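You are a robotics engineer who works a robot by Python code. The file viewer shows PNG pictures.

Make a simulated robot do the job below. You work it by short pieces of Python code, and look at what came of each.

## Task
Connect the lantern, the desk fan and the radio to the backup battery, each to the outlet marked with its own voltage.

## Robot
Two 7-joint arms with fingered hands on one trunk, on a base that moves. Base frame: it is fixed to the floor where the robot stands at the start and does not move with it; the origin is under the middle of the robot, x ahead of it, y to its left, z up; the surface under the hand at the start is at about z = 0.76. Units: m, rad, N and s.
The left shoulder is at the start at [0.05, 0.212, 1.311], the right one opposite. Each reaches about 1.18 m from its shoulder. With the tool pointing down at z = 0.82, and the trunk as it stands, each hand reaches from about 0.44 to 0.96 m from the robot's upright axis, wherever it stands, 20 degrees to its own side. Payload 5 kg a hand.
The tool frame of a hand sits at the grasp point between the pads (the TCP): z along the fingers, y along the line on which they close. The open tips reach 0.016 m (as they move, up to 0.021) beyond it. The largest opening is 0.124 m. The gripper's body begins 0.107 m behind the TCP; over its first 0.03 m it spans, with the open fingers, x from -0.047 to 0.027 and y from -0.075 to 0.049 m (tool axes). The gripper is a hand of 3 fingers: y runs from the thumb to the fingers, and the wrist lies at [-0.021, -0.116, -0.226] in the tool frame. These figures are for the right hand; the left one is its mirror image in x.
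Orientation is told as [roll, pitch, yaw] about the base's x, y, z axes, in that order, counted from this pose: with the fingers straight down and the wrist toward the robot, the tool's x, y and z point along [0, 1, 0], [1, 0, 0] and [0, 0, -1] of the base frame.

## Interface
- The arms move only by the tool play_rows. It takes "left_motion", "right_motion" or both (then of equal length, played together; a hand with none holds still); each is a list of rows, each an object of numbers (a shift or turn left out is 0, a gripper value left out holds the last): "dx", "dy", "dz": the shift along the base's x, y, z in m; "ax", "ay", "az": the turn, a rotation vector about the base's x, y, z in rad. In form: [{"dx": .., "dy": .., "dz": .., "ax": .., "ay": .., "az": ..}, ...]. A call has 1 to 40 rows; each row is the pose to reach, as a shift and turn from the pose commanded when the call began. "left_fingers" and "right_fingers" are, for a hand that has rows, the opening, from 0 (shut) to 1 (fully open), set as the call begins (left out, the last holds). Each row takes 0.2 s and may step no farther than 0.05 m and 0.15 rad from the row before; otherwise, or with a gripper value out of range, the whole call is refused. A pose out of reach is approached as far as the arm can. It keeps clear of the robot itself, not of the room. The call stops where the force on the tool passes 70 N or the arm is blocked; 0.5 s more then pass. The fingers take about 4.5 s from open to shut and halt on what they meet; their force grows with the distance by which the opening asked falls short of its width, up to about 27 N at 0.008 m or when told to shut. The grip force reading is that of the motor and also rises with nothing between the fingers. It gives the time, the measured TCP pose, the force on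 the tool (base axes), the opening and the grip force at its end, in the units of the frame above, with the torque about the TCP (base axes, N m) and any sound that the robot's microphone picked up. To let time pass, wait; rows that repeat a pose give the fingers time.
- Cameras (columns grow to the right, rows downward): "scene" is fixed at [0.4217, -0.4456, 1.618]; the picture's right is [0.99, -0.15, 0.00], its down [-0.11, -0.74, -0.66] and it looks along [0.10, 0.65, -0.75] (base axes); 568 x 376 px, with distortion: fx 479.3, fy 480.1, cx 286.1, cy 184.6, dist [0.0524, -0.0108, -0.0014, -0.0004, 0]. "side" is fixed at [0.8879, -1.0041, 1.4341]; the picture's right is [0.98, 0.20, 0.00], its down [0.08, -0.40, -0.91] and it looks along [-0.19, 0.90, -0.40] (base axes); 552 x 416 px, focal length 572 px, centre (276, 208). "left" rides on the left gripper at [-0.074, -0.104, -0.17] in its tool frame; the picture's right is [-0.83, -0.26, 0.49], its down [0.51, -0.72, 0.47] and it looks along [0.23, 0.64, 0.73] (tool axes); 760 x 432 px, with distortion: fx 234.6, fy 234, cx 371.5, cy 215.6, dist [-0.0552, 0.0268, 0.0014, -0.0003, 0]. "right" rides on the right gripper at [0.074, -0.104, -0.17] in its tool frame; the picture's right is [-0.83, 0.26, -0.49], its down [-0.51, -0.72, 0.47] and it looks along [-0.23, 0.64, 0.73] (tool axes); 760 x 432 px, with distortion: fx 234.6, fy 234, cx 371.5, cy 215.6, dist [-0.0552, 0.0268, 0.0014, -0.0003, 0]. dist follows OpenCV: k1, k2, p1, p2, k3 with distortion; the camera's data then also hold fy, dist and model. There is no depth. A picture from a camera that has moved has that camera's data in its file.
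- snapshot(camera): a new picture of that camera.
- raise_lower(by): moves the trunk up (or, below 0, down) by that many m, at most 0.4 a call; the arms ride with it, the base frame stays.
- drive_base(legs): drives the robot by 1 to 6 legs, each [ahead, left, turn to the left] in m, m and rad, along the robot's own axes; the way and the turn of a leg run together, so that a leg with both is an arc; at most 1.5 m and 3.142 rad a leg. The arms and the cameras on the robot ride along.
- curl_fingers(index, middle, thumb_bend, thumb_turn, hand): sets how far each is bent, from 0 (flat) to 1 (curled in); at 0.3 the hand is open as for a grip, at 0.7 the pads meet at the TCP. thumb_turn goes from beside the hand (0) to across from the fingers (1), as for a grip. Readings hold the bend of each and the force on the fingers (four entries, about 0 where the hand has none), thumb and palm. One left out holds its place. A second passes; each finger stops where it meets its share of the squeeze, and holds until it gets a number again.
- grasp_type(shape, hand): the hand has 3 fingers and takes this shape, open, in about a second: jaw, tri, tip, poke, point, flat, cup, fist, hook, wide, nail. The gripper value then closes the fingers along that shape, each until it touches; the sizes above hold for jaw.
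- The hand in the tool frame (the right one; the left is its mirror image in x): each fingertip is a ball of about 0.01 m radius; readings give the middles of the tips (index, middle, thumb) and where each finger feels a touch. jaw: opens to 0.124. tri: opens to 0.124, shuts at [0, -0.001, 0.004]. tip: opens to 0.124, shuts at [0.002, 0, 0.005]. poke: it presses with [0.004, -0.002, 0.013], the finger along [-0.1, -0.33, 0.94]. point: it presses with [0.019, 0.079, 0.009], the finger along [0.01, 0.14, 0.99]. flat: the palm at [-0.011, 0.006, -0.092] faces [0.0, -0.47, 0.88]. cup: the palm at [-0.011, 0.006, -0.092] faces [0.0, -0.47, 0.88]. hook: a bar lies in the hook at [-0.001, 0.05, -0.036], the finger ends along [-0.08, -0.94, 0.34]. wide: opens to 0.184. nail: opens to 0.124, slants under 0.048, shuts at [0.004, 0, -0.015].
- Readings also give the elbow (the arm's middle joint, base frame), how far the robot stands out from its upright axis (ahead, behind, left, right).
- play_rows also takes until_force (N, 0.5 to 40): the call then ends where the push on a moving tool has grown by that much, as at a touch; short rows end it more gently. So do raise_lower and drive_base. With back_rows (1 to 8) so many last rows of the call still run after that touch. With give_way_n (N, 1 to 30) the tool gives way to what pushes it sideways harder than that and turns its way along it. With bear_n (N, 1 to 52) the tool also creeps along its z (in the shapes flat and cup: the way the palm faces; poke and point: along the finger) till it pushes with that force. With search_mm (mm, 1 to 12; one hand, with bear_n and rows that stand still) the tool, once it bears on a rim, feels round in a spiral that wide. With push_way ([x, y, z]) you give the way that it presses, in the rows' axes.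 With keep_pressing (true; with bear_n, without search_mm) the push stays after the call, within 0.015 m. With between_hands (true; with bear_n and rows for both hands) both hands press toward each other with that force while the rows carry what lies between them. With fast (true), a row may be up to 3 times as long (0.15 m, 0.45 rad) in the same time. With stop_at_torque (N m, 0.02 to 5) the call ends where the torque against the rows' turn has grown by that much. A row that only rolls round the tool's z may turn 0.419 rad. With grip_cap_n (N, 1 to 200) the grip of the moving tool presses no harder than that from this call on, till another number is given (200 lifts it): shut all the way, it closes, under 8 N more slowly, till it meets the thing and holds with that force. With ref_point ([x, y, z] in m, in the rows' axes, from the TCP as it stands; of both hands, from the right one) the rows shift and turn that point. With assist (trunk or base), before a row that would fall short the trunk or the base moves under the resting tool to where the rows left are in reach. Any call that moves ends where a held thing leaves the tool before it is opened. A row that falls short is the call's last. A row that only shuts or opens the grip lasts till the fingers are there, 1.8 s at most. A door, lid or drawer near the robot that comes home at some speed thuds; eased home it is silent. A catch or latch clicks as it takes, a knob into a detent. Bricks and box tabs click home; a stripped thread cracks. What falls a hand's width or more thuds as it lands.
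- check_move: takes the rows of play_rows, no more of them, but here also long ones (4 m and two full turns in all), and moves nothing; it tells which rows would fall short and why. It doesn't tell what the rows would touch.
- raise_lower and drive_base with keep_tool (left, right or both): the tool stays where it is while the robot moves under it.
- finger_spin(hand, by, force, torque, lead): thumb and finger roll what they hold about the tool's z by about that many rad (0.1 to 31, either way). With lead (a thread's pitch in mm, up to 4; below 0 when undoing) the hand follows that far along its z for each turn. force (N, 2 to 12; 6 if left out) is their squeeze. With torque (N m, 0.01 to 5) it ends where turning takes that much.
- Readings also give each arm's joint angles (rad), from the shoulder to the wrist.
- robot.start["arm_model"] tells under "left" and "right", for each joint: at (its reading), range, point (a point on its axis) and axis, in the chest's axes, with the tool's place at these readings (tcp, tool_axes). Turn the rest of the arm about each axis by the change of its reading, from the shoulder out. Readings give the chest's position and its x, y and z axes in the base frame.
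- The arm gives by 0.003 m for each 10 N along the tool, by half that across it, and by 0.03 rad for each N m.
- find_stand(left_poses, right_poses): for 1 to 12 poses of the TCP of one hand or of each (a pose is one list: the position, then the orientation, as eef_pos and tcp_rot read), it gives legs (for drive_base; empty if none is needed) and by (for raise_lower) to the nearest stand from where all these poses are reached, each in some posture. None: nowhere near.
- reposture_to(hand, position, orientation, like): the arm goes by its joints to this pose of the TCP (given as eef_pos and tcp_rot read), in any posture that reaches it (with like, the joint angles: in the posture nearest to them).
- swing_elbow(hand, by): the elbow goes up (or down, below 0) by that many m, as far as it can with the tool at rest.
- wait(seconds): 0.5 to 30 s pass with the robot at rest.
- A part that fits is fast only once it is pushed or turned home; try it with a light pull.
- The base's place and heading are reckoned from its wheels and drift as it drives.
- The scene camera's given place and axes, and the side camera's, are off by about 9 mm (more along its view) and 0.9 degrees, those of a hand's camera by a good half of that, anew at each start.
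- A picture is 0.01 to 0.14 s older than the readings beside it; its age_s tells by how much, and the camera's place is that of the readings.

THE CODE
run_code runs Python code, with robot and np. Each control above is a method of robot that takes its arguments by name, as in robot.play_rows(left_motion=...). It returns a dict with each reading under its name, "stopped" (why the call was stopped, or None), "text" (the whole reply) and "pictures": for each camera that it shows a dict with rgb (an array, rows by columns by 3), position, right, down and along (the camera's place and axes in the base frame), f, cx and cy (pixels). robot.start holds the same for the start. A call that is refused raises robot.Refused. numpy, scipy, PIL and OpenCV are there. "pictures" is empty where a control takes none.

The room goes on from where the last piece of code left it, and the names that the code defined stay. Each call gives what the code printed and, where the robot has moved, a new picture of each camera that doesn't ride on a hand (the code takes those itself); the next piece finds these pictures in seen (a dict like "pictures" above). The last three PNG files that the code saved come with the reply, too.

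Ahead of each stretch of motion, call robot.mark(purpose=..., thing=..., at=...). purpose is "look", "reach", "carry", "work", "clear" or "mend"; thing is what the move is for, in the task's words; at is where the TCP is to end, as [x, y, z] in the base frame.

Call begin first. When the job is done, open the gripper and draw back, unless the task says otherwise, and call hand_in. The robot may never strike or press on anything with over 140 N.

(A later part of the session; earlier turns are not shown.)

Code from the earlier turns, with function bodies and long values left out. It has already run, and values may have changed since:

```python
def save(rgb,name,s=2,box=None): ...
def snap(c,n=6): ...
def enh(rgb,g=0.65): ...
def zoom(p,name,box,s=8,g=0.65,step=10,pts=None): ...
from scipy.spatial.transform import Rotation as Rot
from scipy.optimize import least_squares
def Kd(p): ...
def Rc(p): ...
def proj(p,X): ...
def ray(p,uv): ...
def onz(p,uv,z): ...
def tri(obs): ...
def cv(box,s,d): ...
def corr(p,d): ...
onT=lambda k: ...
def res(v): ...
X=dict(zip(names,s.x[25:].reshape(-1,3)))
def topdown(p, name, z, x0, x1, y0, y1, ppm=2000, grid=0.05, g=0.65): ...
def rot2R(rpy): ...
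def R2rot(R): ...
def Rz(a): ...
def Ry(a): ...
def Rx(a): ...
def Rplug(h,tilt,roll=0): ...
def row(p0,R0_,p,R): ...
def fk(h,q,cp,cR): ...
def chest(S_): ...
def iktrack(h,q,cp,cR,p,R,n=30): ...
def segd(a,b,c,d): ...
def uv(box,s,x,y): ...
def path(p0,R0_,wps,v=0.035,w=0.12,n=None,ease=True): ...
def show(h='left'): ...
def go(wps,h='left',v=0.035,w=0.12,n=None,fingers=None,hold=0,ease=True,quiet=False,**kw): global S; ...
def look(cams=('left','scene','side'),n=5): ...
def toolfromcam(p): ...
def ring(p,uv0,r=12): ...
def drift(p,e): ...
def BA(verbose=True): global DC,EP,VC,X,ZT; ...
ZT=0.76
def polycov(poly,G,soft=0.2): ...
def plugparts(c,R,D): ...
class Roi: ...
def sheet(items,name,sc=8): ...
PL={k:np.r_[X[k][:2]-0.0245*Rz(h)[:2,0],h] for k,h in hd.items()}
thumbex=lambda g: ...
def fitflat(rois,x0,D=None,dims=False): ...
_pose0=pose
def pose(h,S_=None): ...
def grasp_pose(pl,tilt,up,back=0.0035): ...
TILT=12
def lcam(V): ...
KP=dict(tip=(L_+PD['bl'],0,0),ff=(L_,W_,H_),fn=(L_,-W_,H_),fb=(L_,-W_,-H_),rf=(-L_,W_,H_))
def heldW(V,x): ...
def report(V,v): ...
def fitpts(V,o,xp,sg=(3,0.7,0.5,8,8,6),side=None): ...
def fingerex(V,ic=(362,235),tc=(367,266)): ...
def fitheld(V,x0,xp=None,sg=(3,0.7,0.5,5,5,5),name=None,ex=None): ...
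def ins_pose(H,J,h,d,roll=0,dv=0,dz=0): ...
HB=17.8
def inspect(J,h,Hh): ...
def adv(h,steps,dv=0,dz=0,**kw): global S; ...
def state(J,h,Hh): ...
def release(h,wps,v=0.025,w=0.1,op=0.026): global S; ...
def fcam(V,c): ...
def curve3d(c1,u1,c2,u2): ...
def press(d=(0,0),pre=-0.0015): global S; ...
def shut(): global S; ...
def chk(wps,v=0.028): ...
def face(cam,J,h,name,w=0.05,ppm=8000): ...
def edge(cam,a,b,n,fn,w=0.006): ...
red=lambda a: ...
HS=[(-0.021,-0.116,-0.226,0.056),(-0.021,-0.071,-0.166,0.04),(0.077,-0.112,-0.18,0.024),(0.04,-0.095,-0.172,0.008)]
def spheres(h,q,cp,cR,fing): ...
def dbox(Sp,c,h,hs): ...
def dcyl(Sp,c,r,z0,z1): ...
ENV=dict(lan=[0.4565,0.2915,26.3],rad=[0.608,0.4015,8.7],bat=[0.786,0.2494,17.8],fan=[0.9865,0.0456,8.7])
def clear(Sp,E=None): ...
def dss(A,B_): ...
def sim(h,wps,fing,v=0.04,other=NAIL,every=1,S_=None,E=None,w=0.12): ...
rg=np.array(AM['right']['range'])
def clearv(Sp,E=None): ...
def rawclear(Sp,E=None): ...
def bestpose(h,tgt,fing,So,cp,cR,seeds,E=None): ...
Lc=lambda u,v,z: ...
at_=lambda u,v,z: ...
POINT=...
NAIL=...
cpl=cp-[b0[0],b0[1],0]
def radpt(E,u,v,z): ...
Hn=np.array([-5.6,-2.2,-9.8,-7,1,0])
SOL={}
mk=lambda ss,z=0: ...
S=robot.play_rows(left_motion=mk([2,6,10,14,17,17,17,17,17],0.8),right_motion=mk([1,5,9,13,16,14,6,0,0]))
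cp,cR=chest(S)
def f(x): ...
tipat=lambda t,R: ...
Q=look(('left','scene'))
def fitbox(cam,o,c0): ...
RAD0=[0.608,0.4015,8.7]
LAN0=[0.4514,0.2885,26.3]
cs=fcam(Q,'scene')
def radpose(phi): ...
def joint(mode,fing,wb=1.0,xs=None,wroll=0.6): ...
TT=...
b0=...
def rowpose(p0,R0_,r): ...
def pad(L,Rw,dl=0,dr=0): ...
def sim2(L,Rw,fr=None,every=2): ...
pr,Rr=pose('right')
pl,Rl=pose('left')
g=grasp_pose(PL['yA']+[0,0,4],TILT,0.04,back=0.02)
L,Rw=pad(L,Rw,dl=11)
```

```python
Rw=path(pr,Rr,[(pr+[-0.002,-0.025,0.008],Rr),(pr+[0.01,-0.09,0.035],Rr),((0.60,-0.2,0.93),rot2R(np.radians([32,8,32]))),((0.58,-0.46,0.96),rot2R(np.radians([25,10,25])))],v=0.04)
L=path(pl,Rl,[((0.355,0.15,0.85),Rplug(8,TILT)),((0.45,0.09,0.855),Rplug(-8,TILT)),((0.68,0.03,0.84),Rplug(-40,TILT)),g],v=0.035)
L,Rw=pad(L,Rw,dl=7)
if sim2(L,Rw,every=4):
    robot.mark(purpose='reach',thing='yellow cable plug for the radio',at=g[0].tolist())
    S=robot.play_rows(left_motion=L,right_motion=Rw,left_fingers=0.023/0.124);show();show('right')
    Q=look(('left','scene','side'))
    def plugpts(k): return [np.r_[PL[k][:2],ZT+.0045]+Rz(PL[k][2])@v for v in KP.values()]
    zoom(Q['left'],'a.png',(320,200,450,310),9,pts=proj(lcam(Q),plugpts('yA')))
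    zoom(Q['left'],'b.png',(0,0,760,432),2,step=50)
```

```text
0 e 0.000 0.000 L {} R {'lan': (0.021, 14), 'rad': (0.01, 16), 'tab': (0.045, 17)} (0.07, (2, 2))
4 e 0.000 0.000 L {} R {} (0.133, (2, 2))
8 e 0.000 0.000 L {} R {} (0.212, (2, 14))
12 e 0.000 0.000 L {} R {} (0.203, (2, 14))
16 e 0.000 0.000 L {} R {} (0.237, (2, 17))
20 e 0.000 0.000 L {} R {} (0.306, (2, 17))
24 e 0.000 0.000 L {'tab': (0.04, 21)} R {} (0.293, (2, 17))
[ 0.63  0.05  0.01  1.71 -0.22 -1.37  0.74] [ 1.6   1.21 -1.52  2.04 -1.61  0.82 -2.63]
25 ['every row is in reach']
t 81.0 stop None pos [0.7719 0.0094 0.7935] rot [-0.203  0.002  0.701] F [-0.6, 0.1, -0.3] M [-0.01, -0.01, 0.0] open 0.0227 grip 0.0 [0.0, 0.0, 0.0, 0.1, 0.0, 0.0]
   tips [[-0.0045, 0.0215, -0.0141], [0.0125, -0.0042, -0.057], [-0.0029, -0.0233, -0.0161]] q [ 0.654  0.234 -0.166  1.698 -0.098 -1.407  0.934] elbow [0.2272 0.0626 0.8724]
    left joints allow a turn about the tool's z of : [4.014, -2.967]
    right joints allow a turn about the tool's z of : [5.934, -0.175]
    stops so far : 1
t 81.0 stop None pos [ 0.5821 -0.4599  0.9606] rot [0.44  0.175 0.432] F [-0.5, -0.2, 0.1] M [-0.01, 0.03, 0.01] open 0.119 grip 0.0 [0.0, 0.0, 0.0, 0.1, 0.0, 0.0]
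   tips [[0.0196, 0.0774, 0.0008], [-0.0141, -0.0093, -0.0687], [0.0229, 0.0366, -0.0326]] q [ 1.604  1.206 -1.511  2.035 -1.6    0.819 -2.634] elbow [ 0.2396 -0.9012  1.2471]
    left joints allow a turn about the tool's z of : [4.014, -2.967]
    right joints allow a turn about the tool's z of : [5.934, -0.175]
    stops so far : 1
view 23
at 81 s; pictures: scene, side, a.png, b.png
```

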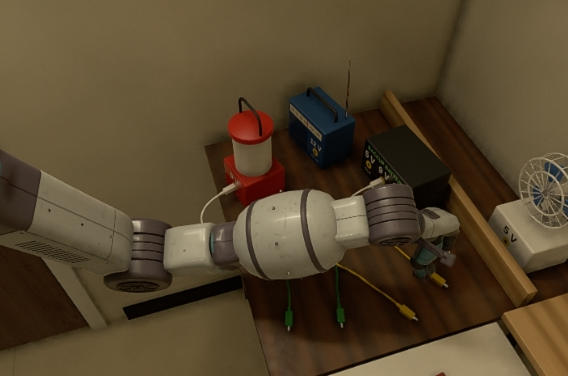

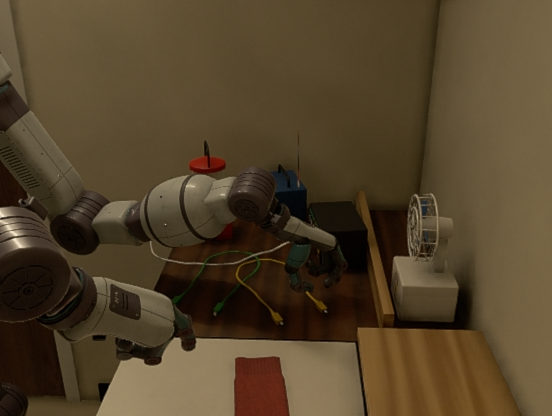

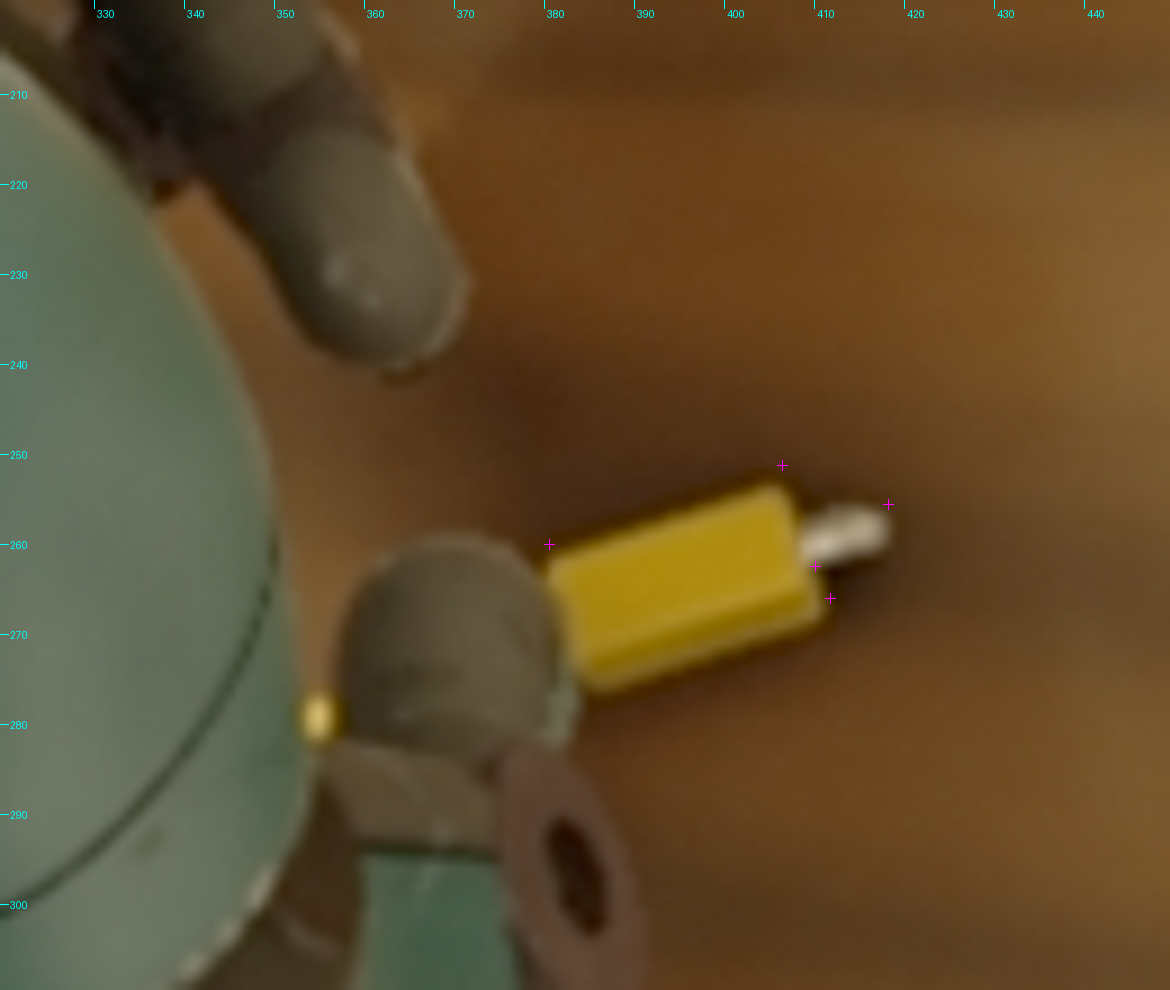

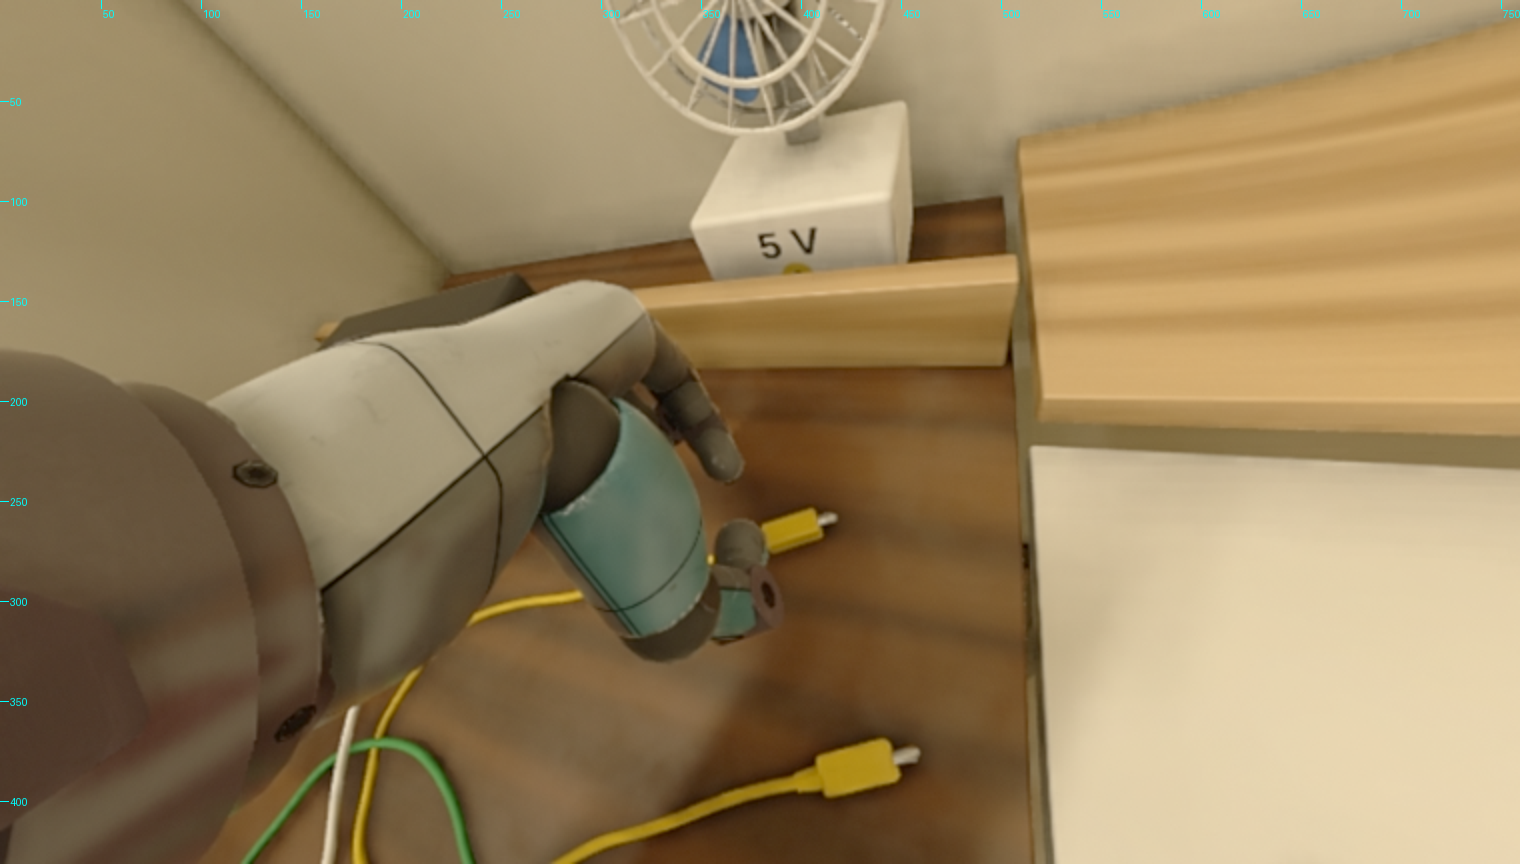

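```python
def measure(V,k):
    r=Roi(lcam(V),np.r_[PL[k][:2],ZT+.0045],Rz(PL[k][2]),excl=lambda g:(np.hypot(g[...,0]-370.5,g[...,1]-273)<15)|((g[...,0]<393)&(g[...,1]>281)),pad=5)
    f_,e=fitflat([r],PL[k]);print(k,PL[k],'->',f_,e);return f_
print(pose('left')[0],S['left_eef_pos'],g[0])
m=measure(Q,'yA');measure(Q,'yB')
g=grasp_pose(0.7*m+0.3*PL['yA']+[0,0,3],TILT,0.002,back=0.003)
robot.mark(purpose='reach',thing='yellow cable plug for the radio',at=g[0].tolist())
go([(g[0]+[0,0,0.012],g[1]),g],v=0.016)
print(g[0],pose('left')[0])
Q=look(('left',))
zoom(Q['left'],'a.png',(320,200,430,310),9)
```

```text
[0.7717 0.0103 0.792 ] [0.7719, 0.0094, 0.7935] [0.7694 0.0098 0.794 ]
yA [  0.7827  -0.006  -53.8926] -> [  0.7804  -0.006  -53.7373] 0.936044494620028
yB [  0.7006  -0.064  -54.7319] -> [  0.6995  -0.0645 -54.516 ] 1.3966461742565175
t 82.3 stop None pos [ 0.7761 -0.0064  0.7583] rot [-0.215  0.002  0.683] F [-0.8, -0.1, -0.1] M [0.02, -0.02, 0.0] open 0.0227 grip 0.1 [0.0, 0.0, 0.0, 0.0, 0.1, 0.1]
   tips [[-0.0045, 0.0215, -0.0141], [0.0125, -0.0042, -0.057], [-0.0029, -0.0233, -0.0161]] q [ 0.642  0.223 -0.19   1.634 -0.103 -1.323  0.956] elbow [0.218  0.0574 0.8733]
    left joints allow a turn about the tool's z of : [4.014, -2.967]
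    stops so far : 1
[ 0.7788 -0.0032  0.756 ] [ 0.7775 -0.0035  0.7583]
view 24
at 82 s; pictures: scene, side, a.png
```

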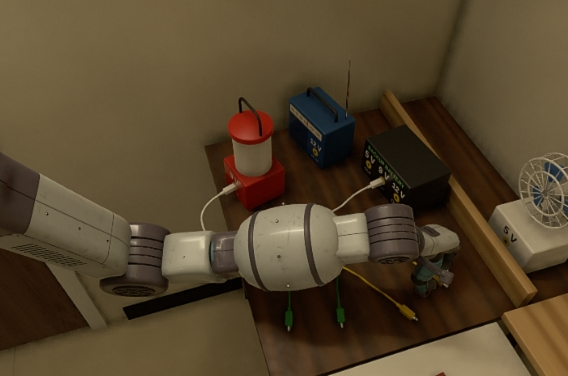

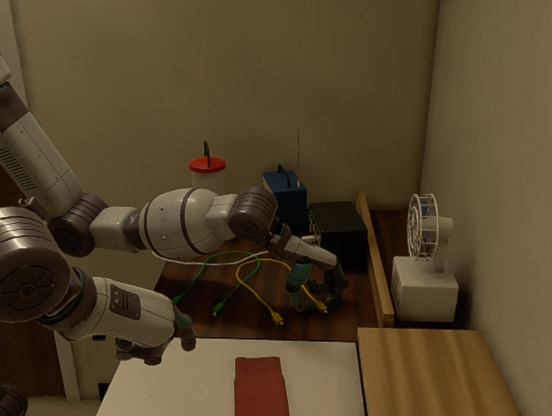

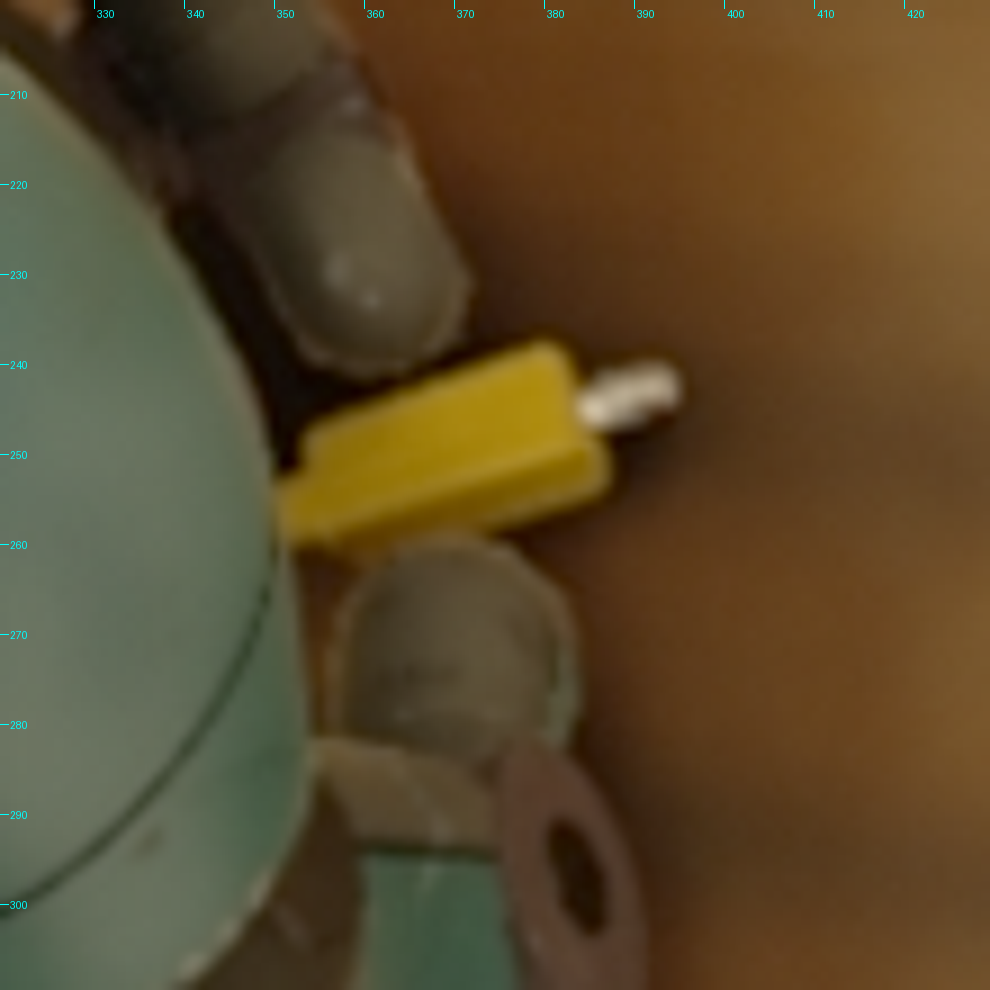

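```python
if press((0.0018,0.0015),pre=-0.0025):
    shut()
Q=look(('left',))
zoom(Q['left'],'a.png',(320,200,430,310),9)
```

```text
press None [ 0.779  -0.0021  0.7539] [0.7777, -0.0022, 0.7552] [-0.71, -0.22, 3.0] [None, None, [0.0019, -0.0141, -0.006]]
t 85.2 stop None pos [ 0.7775 -0.0023  0.7551] rot [-0.215  0.002  0.683] F [1.0, -0.7, 1.8] M [0.01, 0.01, 0.0] open 0.0075 grip 3.6 [4.4, 0.1, 0.0, 0.0, 5.4, 0.0]
   tips [[-0.0057, 0.0119, -0.0137], [0.0136, -0.004, -0.0629], [-0.0036, -0.0166, -0.0167]] q [ 0.642  0.223 -0.188  1.623 -0.103 -1.312  0.956] elbow [0.2246 0.0588 0.8745]
    left_touch : [[-0.0037, 0.0049, -0.0129], None, [-0.0023, -0.0085, -0.0146]]
    left joints allow a turn about the tool's z of : [4.014, -2.793]
    stops so far : 1
view 25
at 85 s; pictures: scene, side, a.png
```

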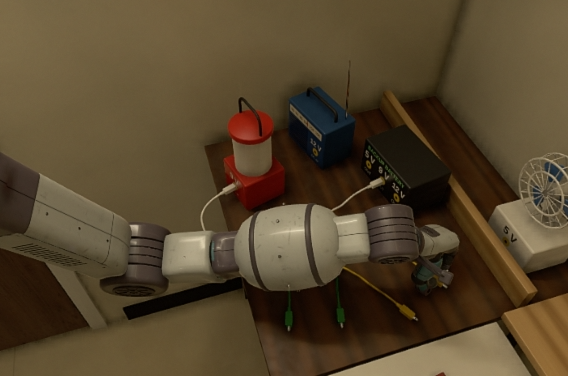

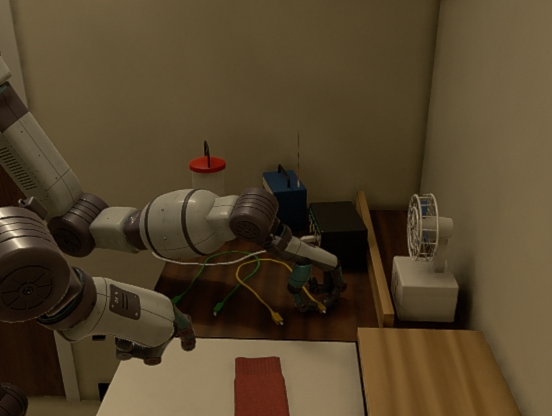

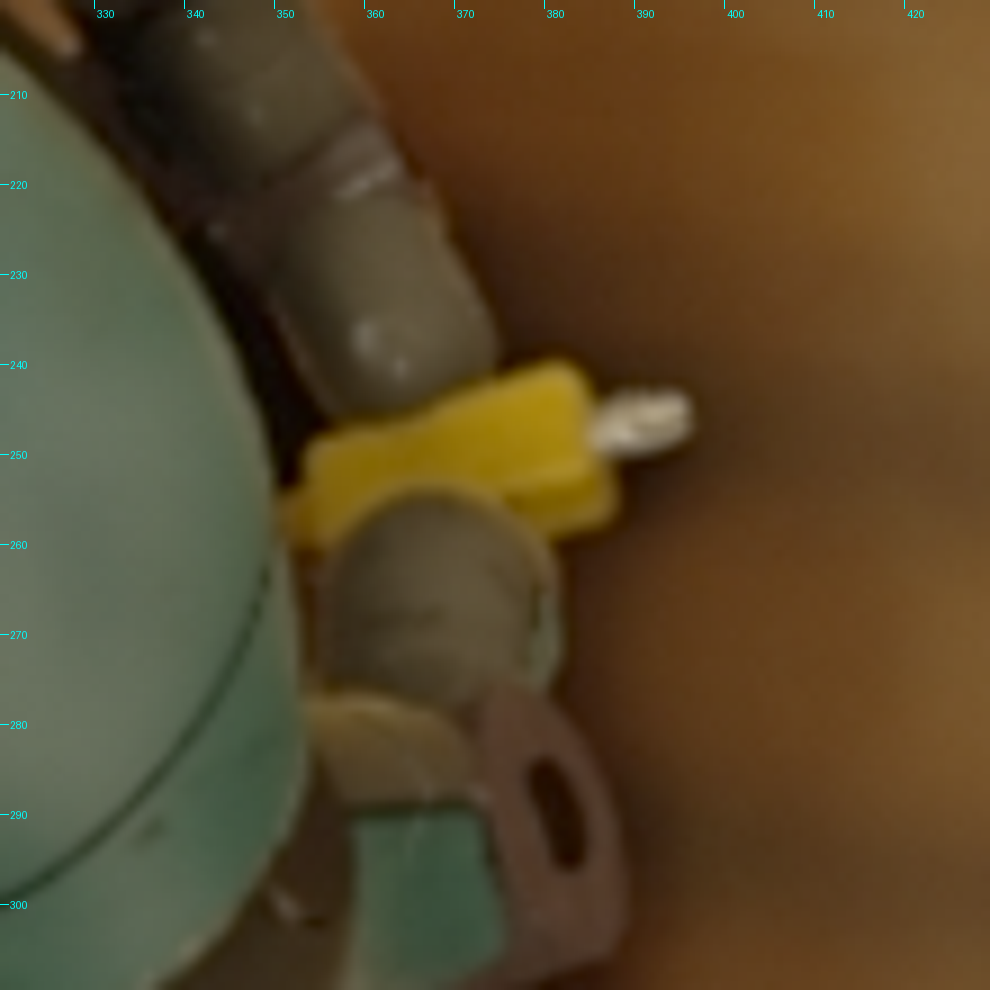

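```python
def lift(wps,v=0.025,w=0.1,cap=15):
    global S
    p0,R0_=pose('left')
    rows=[dict(dz=0.0),dict(dz=0.005),dict(dz=0.013)]+[dict(r,dz=r['dz']+0.013) for r in path(p0+[0,0,0.013],R0_,wps,v,w)]
    c=robot.check_move(left_motion=rows)['text'].split('\n')[0];print(c)
    if 'every row' in c: S=robot.play_rows(left_motion=rows,left_fingers=0,grip_cap_n=cap);show();return S['stopped'] is None
robot.mark(purpose='carry',thing='yellow cable plug to the radio',at=[0.55,0.325,0.79])
if lift([((0.765,-0.002,0.80),Rplug(-48,TILT)),((0.70,-0.01,0.86),Rplug(-33,TILT))]) and S['left_opening']>0.003:
    S=robot.drive_base(legs=[[0.076,-0.049,0.33]]);show();show('right');print(S['robot x, y, heading'])
Q=look(('left','scene','side'))
zoom(Q['left'],'a.png',(320,200,430,310),9)
zoom(Q['left'],'b.png',(100,0,600,432),3,step=50,pts=proj(lcam(Q),[X[k] for k in X if k[0] in 'bJ']+[radpt(ENV,-0.045,-0.0452,0.8)]))
```

```text
every row is in reach
t 87.7 stop None pos [ 0.6978 -0.0102  0.8611] rot [-0.215 -0.002  0.993] F [-0.2, -0.4, 0.3] M [0.0, 0.01, 0.0] open 0.0067 grip 6.2 [12.1, 0.0, 0.1, 0.0, 11.9, 0.1]
   tips [[-0.0057, 0.0119, -0.0137], [0.0127, -0.0033, -0.072], [-0.0027, -0.0159, -0.0168]] q [ 0.609  0.206 -0.222  1.95  -0.284 -1.738  1.182] elbow [0.2061 0.0488 0.8637]
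    left_touch : [[-0.0033, 0.0046, -0.0111], None, [-0.0021, -0.0078, -0.0138]]
    left joints allow a turn about the tool's z of : [4.887, -1.222]
    stops so far : 1
t 89.6 stop None pos [0.6621 0.1709 0.8613] rot [-0.212  0.     1.327] F [0.3, -0.2, 0.7] M [0.0, 0.04, 0.0] open 0.0072 grip 6.9 [5.6, 0.0, 0.1, 0.0, 5.7, 0.1]
   tips [[-0.0057, 0.0119, -0.0137], [0.0137, -0.0018, -0.0722], [-0.0034, -0.0173, -0.0173]] q [ 0.611  0.206 -0.222  1.948 -0.284 -1.74   1.18 ] elbow [0.1778 0.0654 0.8645]
    left_touch : [[-0.0052, 0.0048, -0.0146], None, [-0.0039, -0.0083, -0.0153]]
    stops so far : 1
t 89.6 stop None pos [ 0.7005 -0.2936  0.9608] rot [0.441 0.178 0.767] F [0.0, -0.3, -0.5] M [-0.02, 0.04, 0.02] open 0.119 grip 0.1 [0.0, 0.0, 0.1, 0.1, 0.0, 0.0]
   tips [[0.0196, 0.0774, 0.0008], [-0.0141, -0.0093, -0.0687], [0.0229, 0.0366, -0.0326]] q [ 1.604  1.206 -1.511  2.035 -1.6    0.819 -2.634] elbow [ 0.5195 -0.8207  1.2511]
    left_touch : [[-0.0052, 0.0048, -0.0146], None, [-0.0039, -0.0083, -0.0153]]
    stops so far : 1
[0.0776, -0.2876, 0.327]
view 26
at 90 s; pictures: scene, side, a.png, b.png
```

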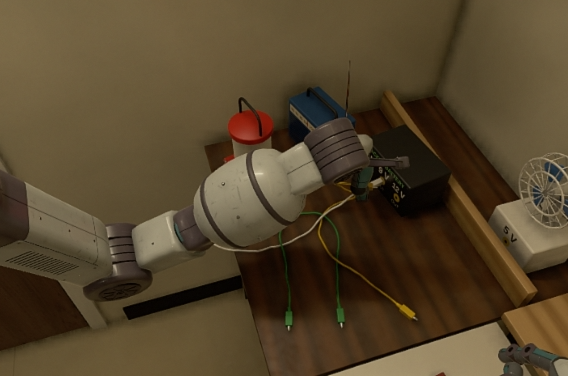

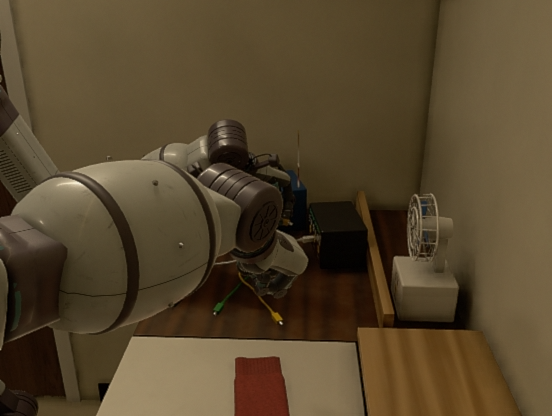

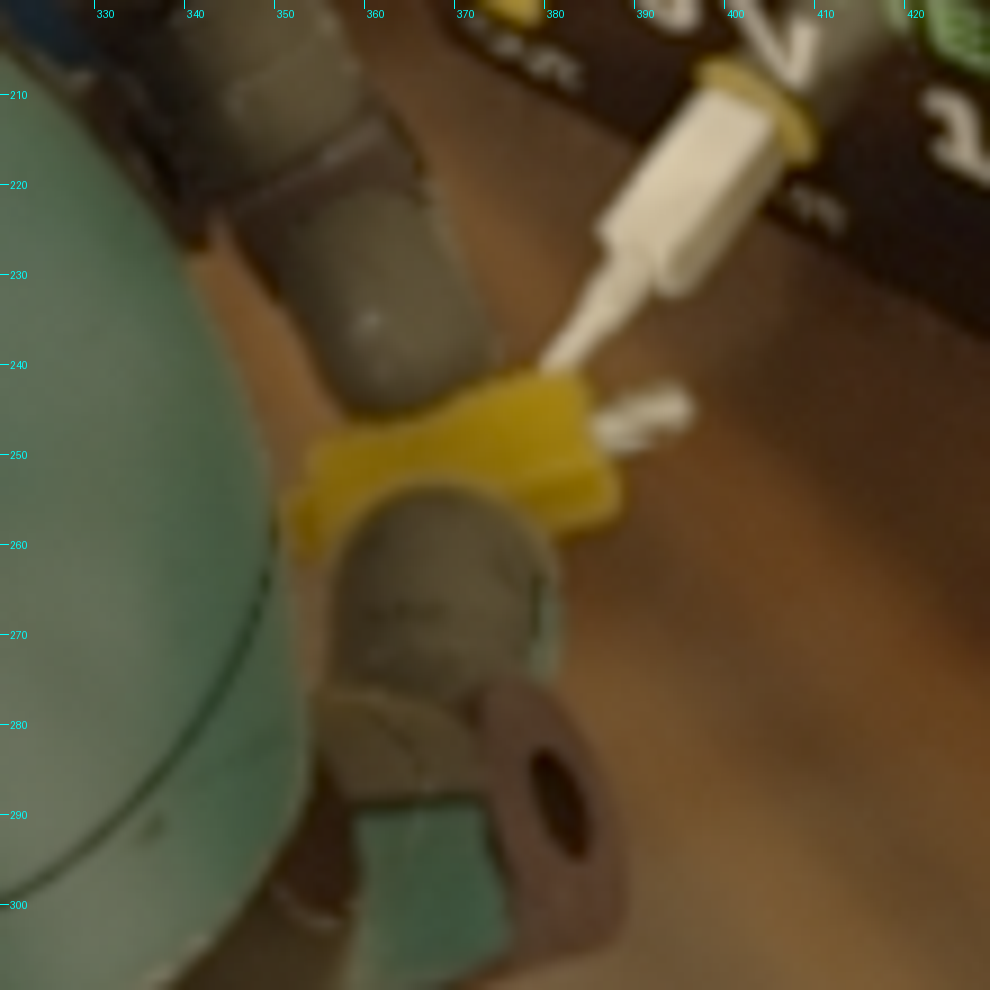

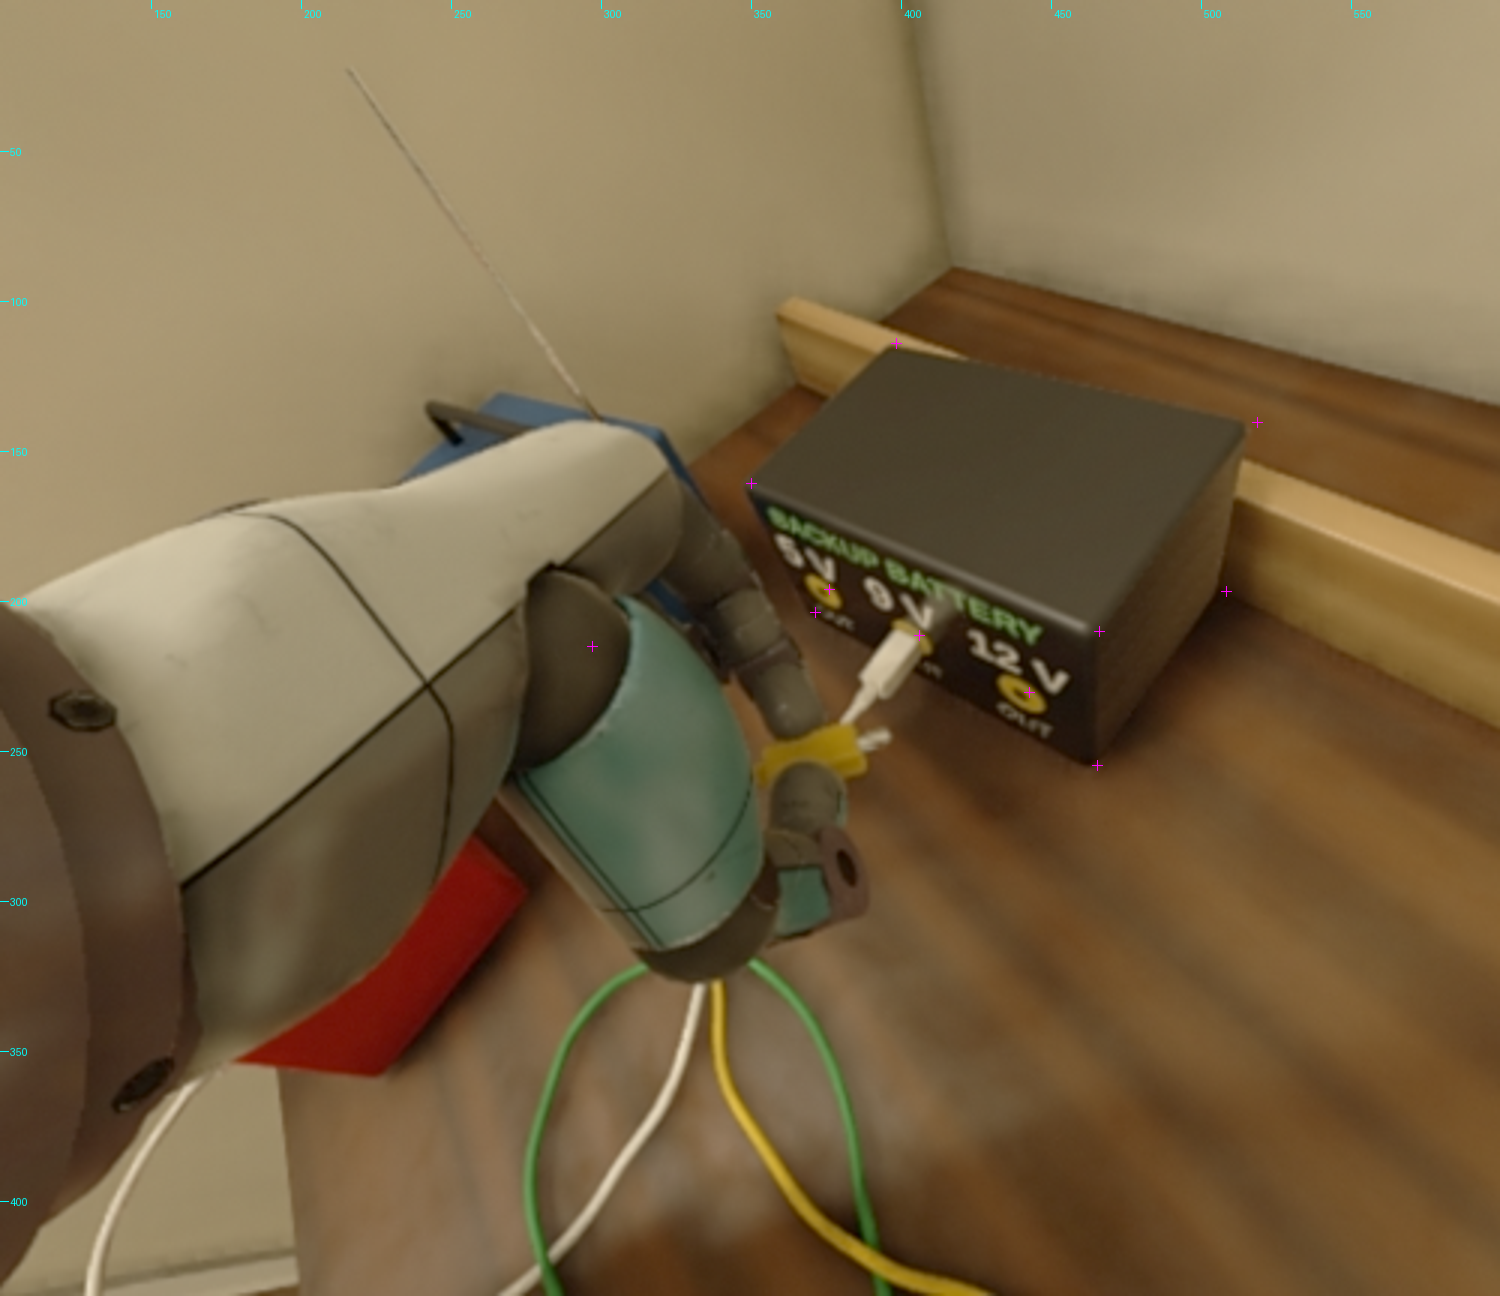

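```python
B=(100,0)
o=cv(B,3,dict(bTff=(745,488),bTbf=(891,345),bTbn=(1247,425),bTfn=(1091,634),bBfn=(1092,767),J5=(823,592),J12=(1022,693),tabBL=(953,266),railTff=(775,313),railTbf=(793,296),lBfn=(382,1077),lBbn=(528,890)))
for k in('J5','J12'): o[k]=ring(Q['left'],o[k],12)
def f(x):
    c=drift(lcam(Q),x);c['position']=c['position']+[0,0,x[3]]
    return np.concatenate([(proj(c,X[k]+([-.0013,-.0008,0] if k[0]=='l' else 0))[0]-u)/(0.25 if k[0]=='J' else 0.7) for k,u in o.items()]+[[x[3]/0.001]])
s=least_squares(f,np.zeros(4),x_scale=0.001);print(s.x,np.round(s.fun,1))
DR=s.x[:3]
Q['left']=drift(Q['left'],DR)
_snap0=snap
def snap(c,n=6):
    p=_snap0(c,n);return drift(p,DR) if c in('left','right') else p
def dpt(p):
    c=np.array([0.65,0.15,0]);return Rz(np.degrees(DR[2]))@(np.array(p)-c)+c+[DR[0],DR[1],0]
def _pose0(h,S_=None):
    S_=S_ or S;return dpt(S_[h+'_eef_pos']),Rz(np.degrees(DR[2]))@rot2R(S_[h+'_tcp_rot'])
def pose(h,S_=None):
    if h=='left' and S_ is None: return toolfromcam(drift(robot.snapshot(camera='left')['pictures']['left'],DR))
    return _pose0(h,S_)
def chest(S_): return dpt(S_['chest position']),Rz(np.degrees(DR[2]))@np.array(S_['chest axes']).T
H=fitpts(Q,cv((320,200),9,dict(tip=(692,406),ff=(580,361),fn=(605,468),fb=(625,516),rf=(306,440))),np.array([-7,-2,-9.8,-6,0,0]))
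RJ=radpt(ENV,-0.0453,-0.0452,0.8);HR=ENV['rad'][2];print(RJ)
g=ins_pose(H,RJ,HR,0.022,roll=26)
wps=[((0.60,0.225,0.83),Rplug(10,TILT,12)),(g[0]+Rz(HR)@[0.004,-0.04,0.008],g[1]),g]
ok=sim('left',wps,NAIL,v=0.022,w=0.1,other=POINT)
```

```text
[ 0.0025 -0.001  -0.003  -0.0001] [-0.3 -1.  -0.5  0.1  0.3 -0.7 -0.4 -0.5 -0.9 -0.1 -0.5  0.7  0.6  0.5  0.2 -0.1 -0.9 -0.5  0.8  0.2  0.9 -0.8  0.2  0.5 -0.1]
held [-7.1 -2.8 -9.6 -4.2  4.2 -1.5] tip [0.6913 0.1583 0.8691] tip in tool [-0.0294 -0.0044 -0.0031] heading -18.4 pitch(down) 4.1
  res [ 0.5  0.7 -1.  -0.5  0.1  0.1 -0.5 -0.6  0.6 -0.2 -0.  -1.1  0.4  0.2  0.5 -0.2]
[0.6006 0.346  0.8   ]
0 [0.658 0.173 0.859] [ 0.6   0.21 -0.22  1.95 -0.31 -1.75  1.2 ] e 0.000 elb [0.18 0.06 0.86] {} arm (0.274, (2, 17))
1 [0.645 0.181 0.854] [ 0.58  0.2  -0.22  1.96 -0.39 -1.77  1.25] e 0.000 elb [0.17 0.06 0.86] {} arm (0.275, (2, 17))
2 [0.63  0.191 0.848] [ 0.55  0.17 -0.21  1.96 -0.49 -1.78  1.29] e 0.000 elb [0.16 0.04 0.86] {} arm (0.278, (2, 17))
3 [0.617 0.204 0.841] [ 0.53  0.14 -0.19  1.95 -0.59 -1.77  1.32] e 0.000 elb [0.16 0.03 0.85] {} arm (0.283, (2, 17))
4 [0.605 0.218 0.834] [ 0.52  0.12 -0.18  1.92 -0.69 -1.77  1.36] e 0.000 elb [0.16 0.01 0.85] {'rad': (0.049, 19)} arm (0.284, (0, 17))
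5 [0.596 0.233 0.826] [ 0.51  0.11 -0.17  1.89 -0.78 -1.76  1.41] e 0.000 elb [0.15 0.01 0.85] {'lan': (0.043, 22), 'rad': (0.043, 19)} arm (0.279, (0, 17))
6 [0.588 0.251 0.817] [ 0.51  0.1  -0.17  1.83 -0.89 -1.76  1.5 ] e 0.000 elb [0.15 0.01 0.85] {'lan': (0.031, 22), 'rad': (0.04, 19)} arm (0.272, (0, 17))
7 [0.582 0.271 0.808] [ 0.51  0.1  -0.18  1.76 -0.97 -1.76  1.59] e 0.000 elb [0.16 0.01 0.85] {'lan': (0.026, 22), 'rad': (0.037, 20), 'tab': (0.04, 15)} arm (0.271, (0, 17))
8 [0.575 0.291 0.801] [ 0.52  0.12 -0.17  1.71 -1.01 -1.75  1.65] e 0.000 elb [0.16 0.01 0.85] {'lan': (0.024, 23), 'rad': (0.036, 20), 'tab': (0.03, 15)} arm (0.281, (0, 17))
9 [0.565 0.31  0.796] [ 0.51  0.14 -0.15  1.71 -0.99 -1.73  1.66] e 0.000 elb [0.15 0.02 0.85] {'lan': (0.016, 10), 'rad': (0.037, 20), 'tab': (0.024, 15)} arm (0.302, (0, 17))
10 [0.557 0.325 0.792] [ 0.5   0.16 -0.13  1.71 -0.98 -1.71  1.66] e 0.000 elb [0.14 0.03 0.85] {'lan': (0.008, 10), 'rad': (0.039, 20), 'tab': (0.021, 15)} arm (0.32, (0, 17))
11 [0.552 0.333 0.791] [ 0.49  0.16 -0.12  1.71 -0.97 -1.7   1.66] e 0.000 elb [0.14 0.03 0.85] {'lan': (0.005, 10), 'rad': (0.041, 20), 'tab': (0.02, 15)} arm (0.328, (0, 17))
12 every row is in reach
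at 90 s; pictures: scene, side
```

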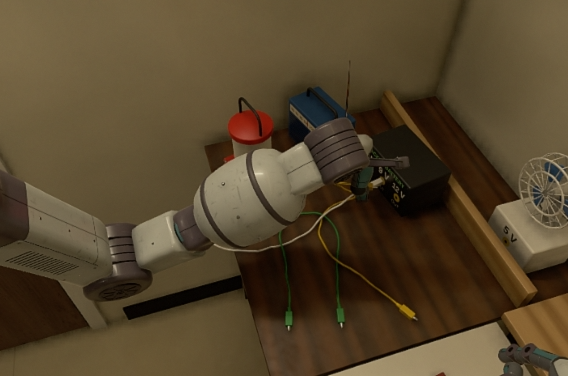

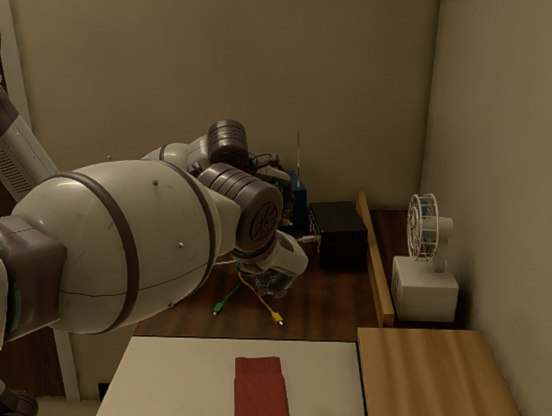

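```python
SG=(3,0.7,0.5,8,1.8,6)
H=fitpts(Q,cv((320,200),9,dict(tip=(692,406),ff=(580,361),fn=(605,468),fb=(625,516),rf=(306,440))),np.array([-7,-2,-9.3,-6,0,0]),sg=SG)
g1=ins_pose(H,RJ,HR,0.028,roll=16,dv=-0.125,dz=0.035)
g1=(g1[0],Rplug(16,TILT+1,16))
if sim('left',[g1],NAIL,v=0.022,w=0.1,other=POINT,every=3):
    robot.mark(purpose='carry',thing='yellow cable plug to the radio',at=ins_pose(H,RJ,HR,0.01,roll=26)[0].tolist())
    go([g1],v=0.022,w=0.1)
    Q=look(('left','scene','right'))
    zoom(Q['left'],'a.png',(300,110,450,290),7,pts=proj(lcam(Q),RJ))
    zoom(Q['scene'],'b.png',(200,80,420,280),6,step=50)
    zoom(Q['right'],'c.png',(0,0,760,432),2,step=50)
```

```text
held [-7.1 -2.6 -9.2 -5.2  1.9 -1.2] tip [0.6913 0.1581 0.8697] tip in tool [-0.0296 -0.0047 -0.0037] heading -19.5 pitch(down) 1.8
  res [ 0.5  0.5 -1.1 -0.5 -0.6  0.4 -0.3 -0.8  1.3  0.  -0.  -0.9  0.1  0.1  1.1 -0.2]
0 [0.66  0.173 0.859] [ 0.6   0.21 -0.23  1.95 -0.32 -1.74  1.2 ] e 0.000 elb [0.18 0.06 0.87] {} arm (0.272, (2, 17))
3 [0.631 0.192 0.843] [ 0.55  0.15 -0.23  1.93 -0.58 -1.77  1.32] e 0.000 elb [0.17 0.03 0.85] {} arm (0.266, (2, 17))
6 [0.601 0.211 0.828] [ 0.51  0.04 -0.18  1.87 -0.87 -1.77  1.42] e 0.000 elb [ 0.16 -0.02  0.84] {} arm (0.251, (0, 17))
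7 [0.597 0.214 0.825] [ 0.5   0.03 -0.17  1.86 -0.91 -1.76  1.43] e 0.000 elb [ 0.16 -0.03  0.84] {'lan': (0.049, 22)} arm (0.248, (0, 17))
8 every row is in reach
t 91.6 stop None pos [0.5939 0.2131 0.8262] rot [-0.23  -0.281  1.854] F [0.6, -0.1, 0.1] M [-0.01, 0.04, -0.01] open 0.0069 grip 6.8 [5.9, 0.0, 0.0, 0.0, 6.1, 0.0]
   tips [[-0.0057, 0.0119, -0.0137], [0.0137, -0.0018, -0.0722], [-0.0034, -0.0173, -0.0173]] q [ 0.541  0.168 -0.298  1.862 -0.784 -1.88   1.543] elbow [0.1559 0.0368 0.8539]
    left_touch : [[-0.005, 0.0055, -0.0141], None, [-0.004, -0.0083, -0.0157]]
    left joints allow a turn about the tool's z of : [5.934, -1.222]
    stops so far : 1
view 27
at 92 s; pictures: scene, side, a.png, b.png, c.png
```

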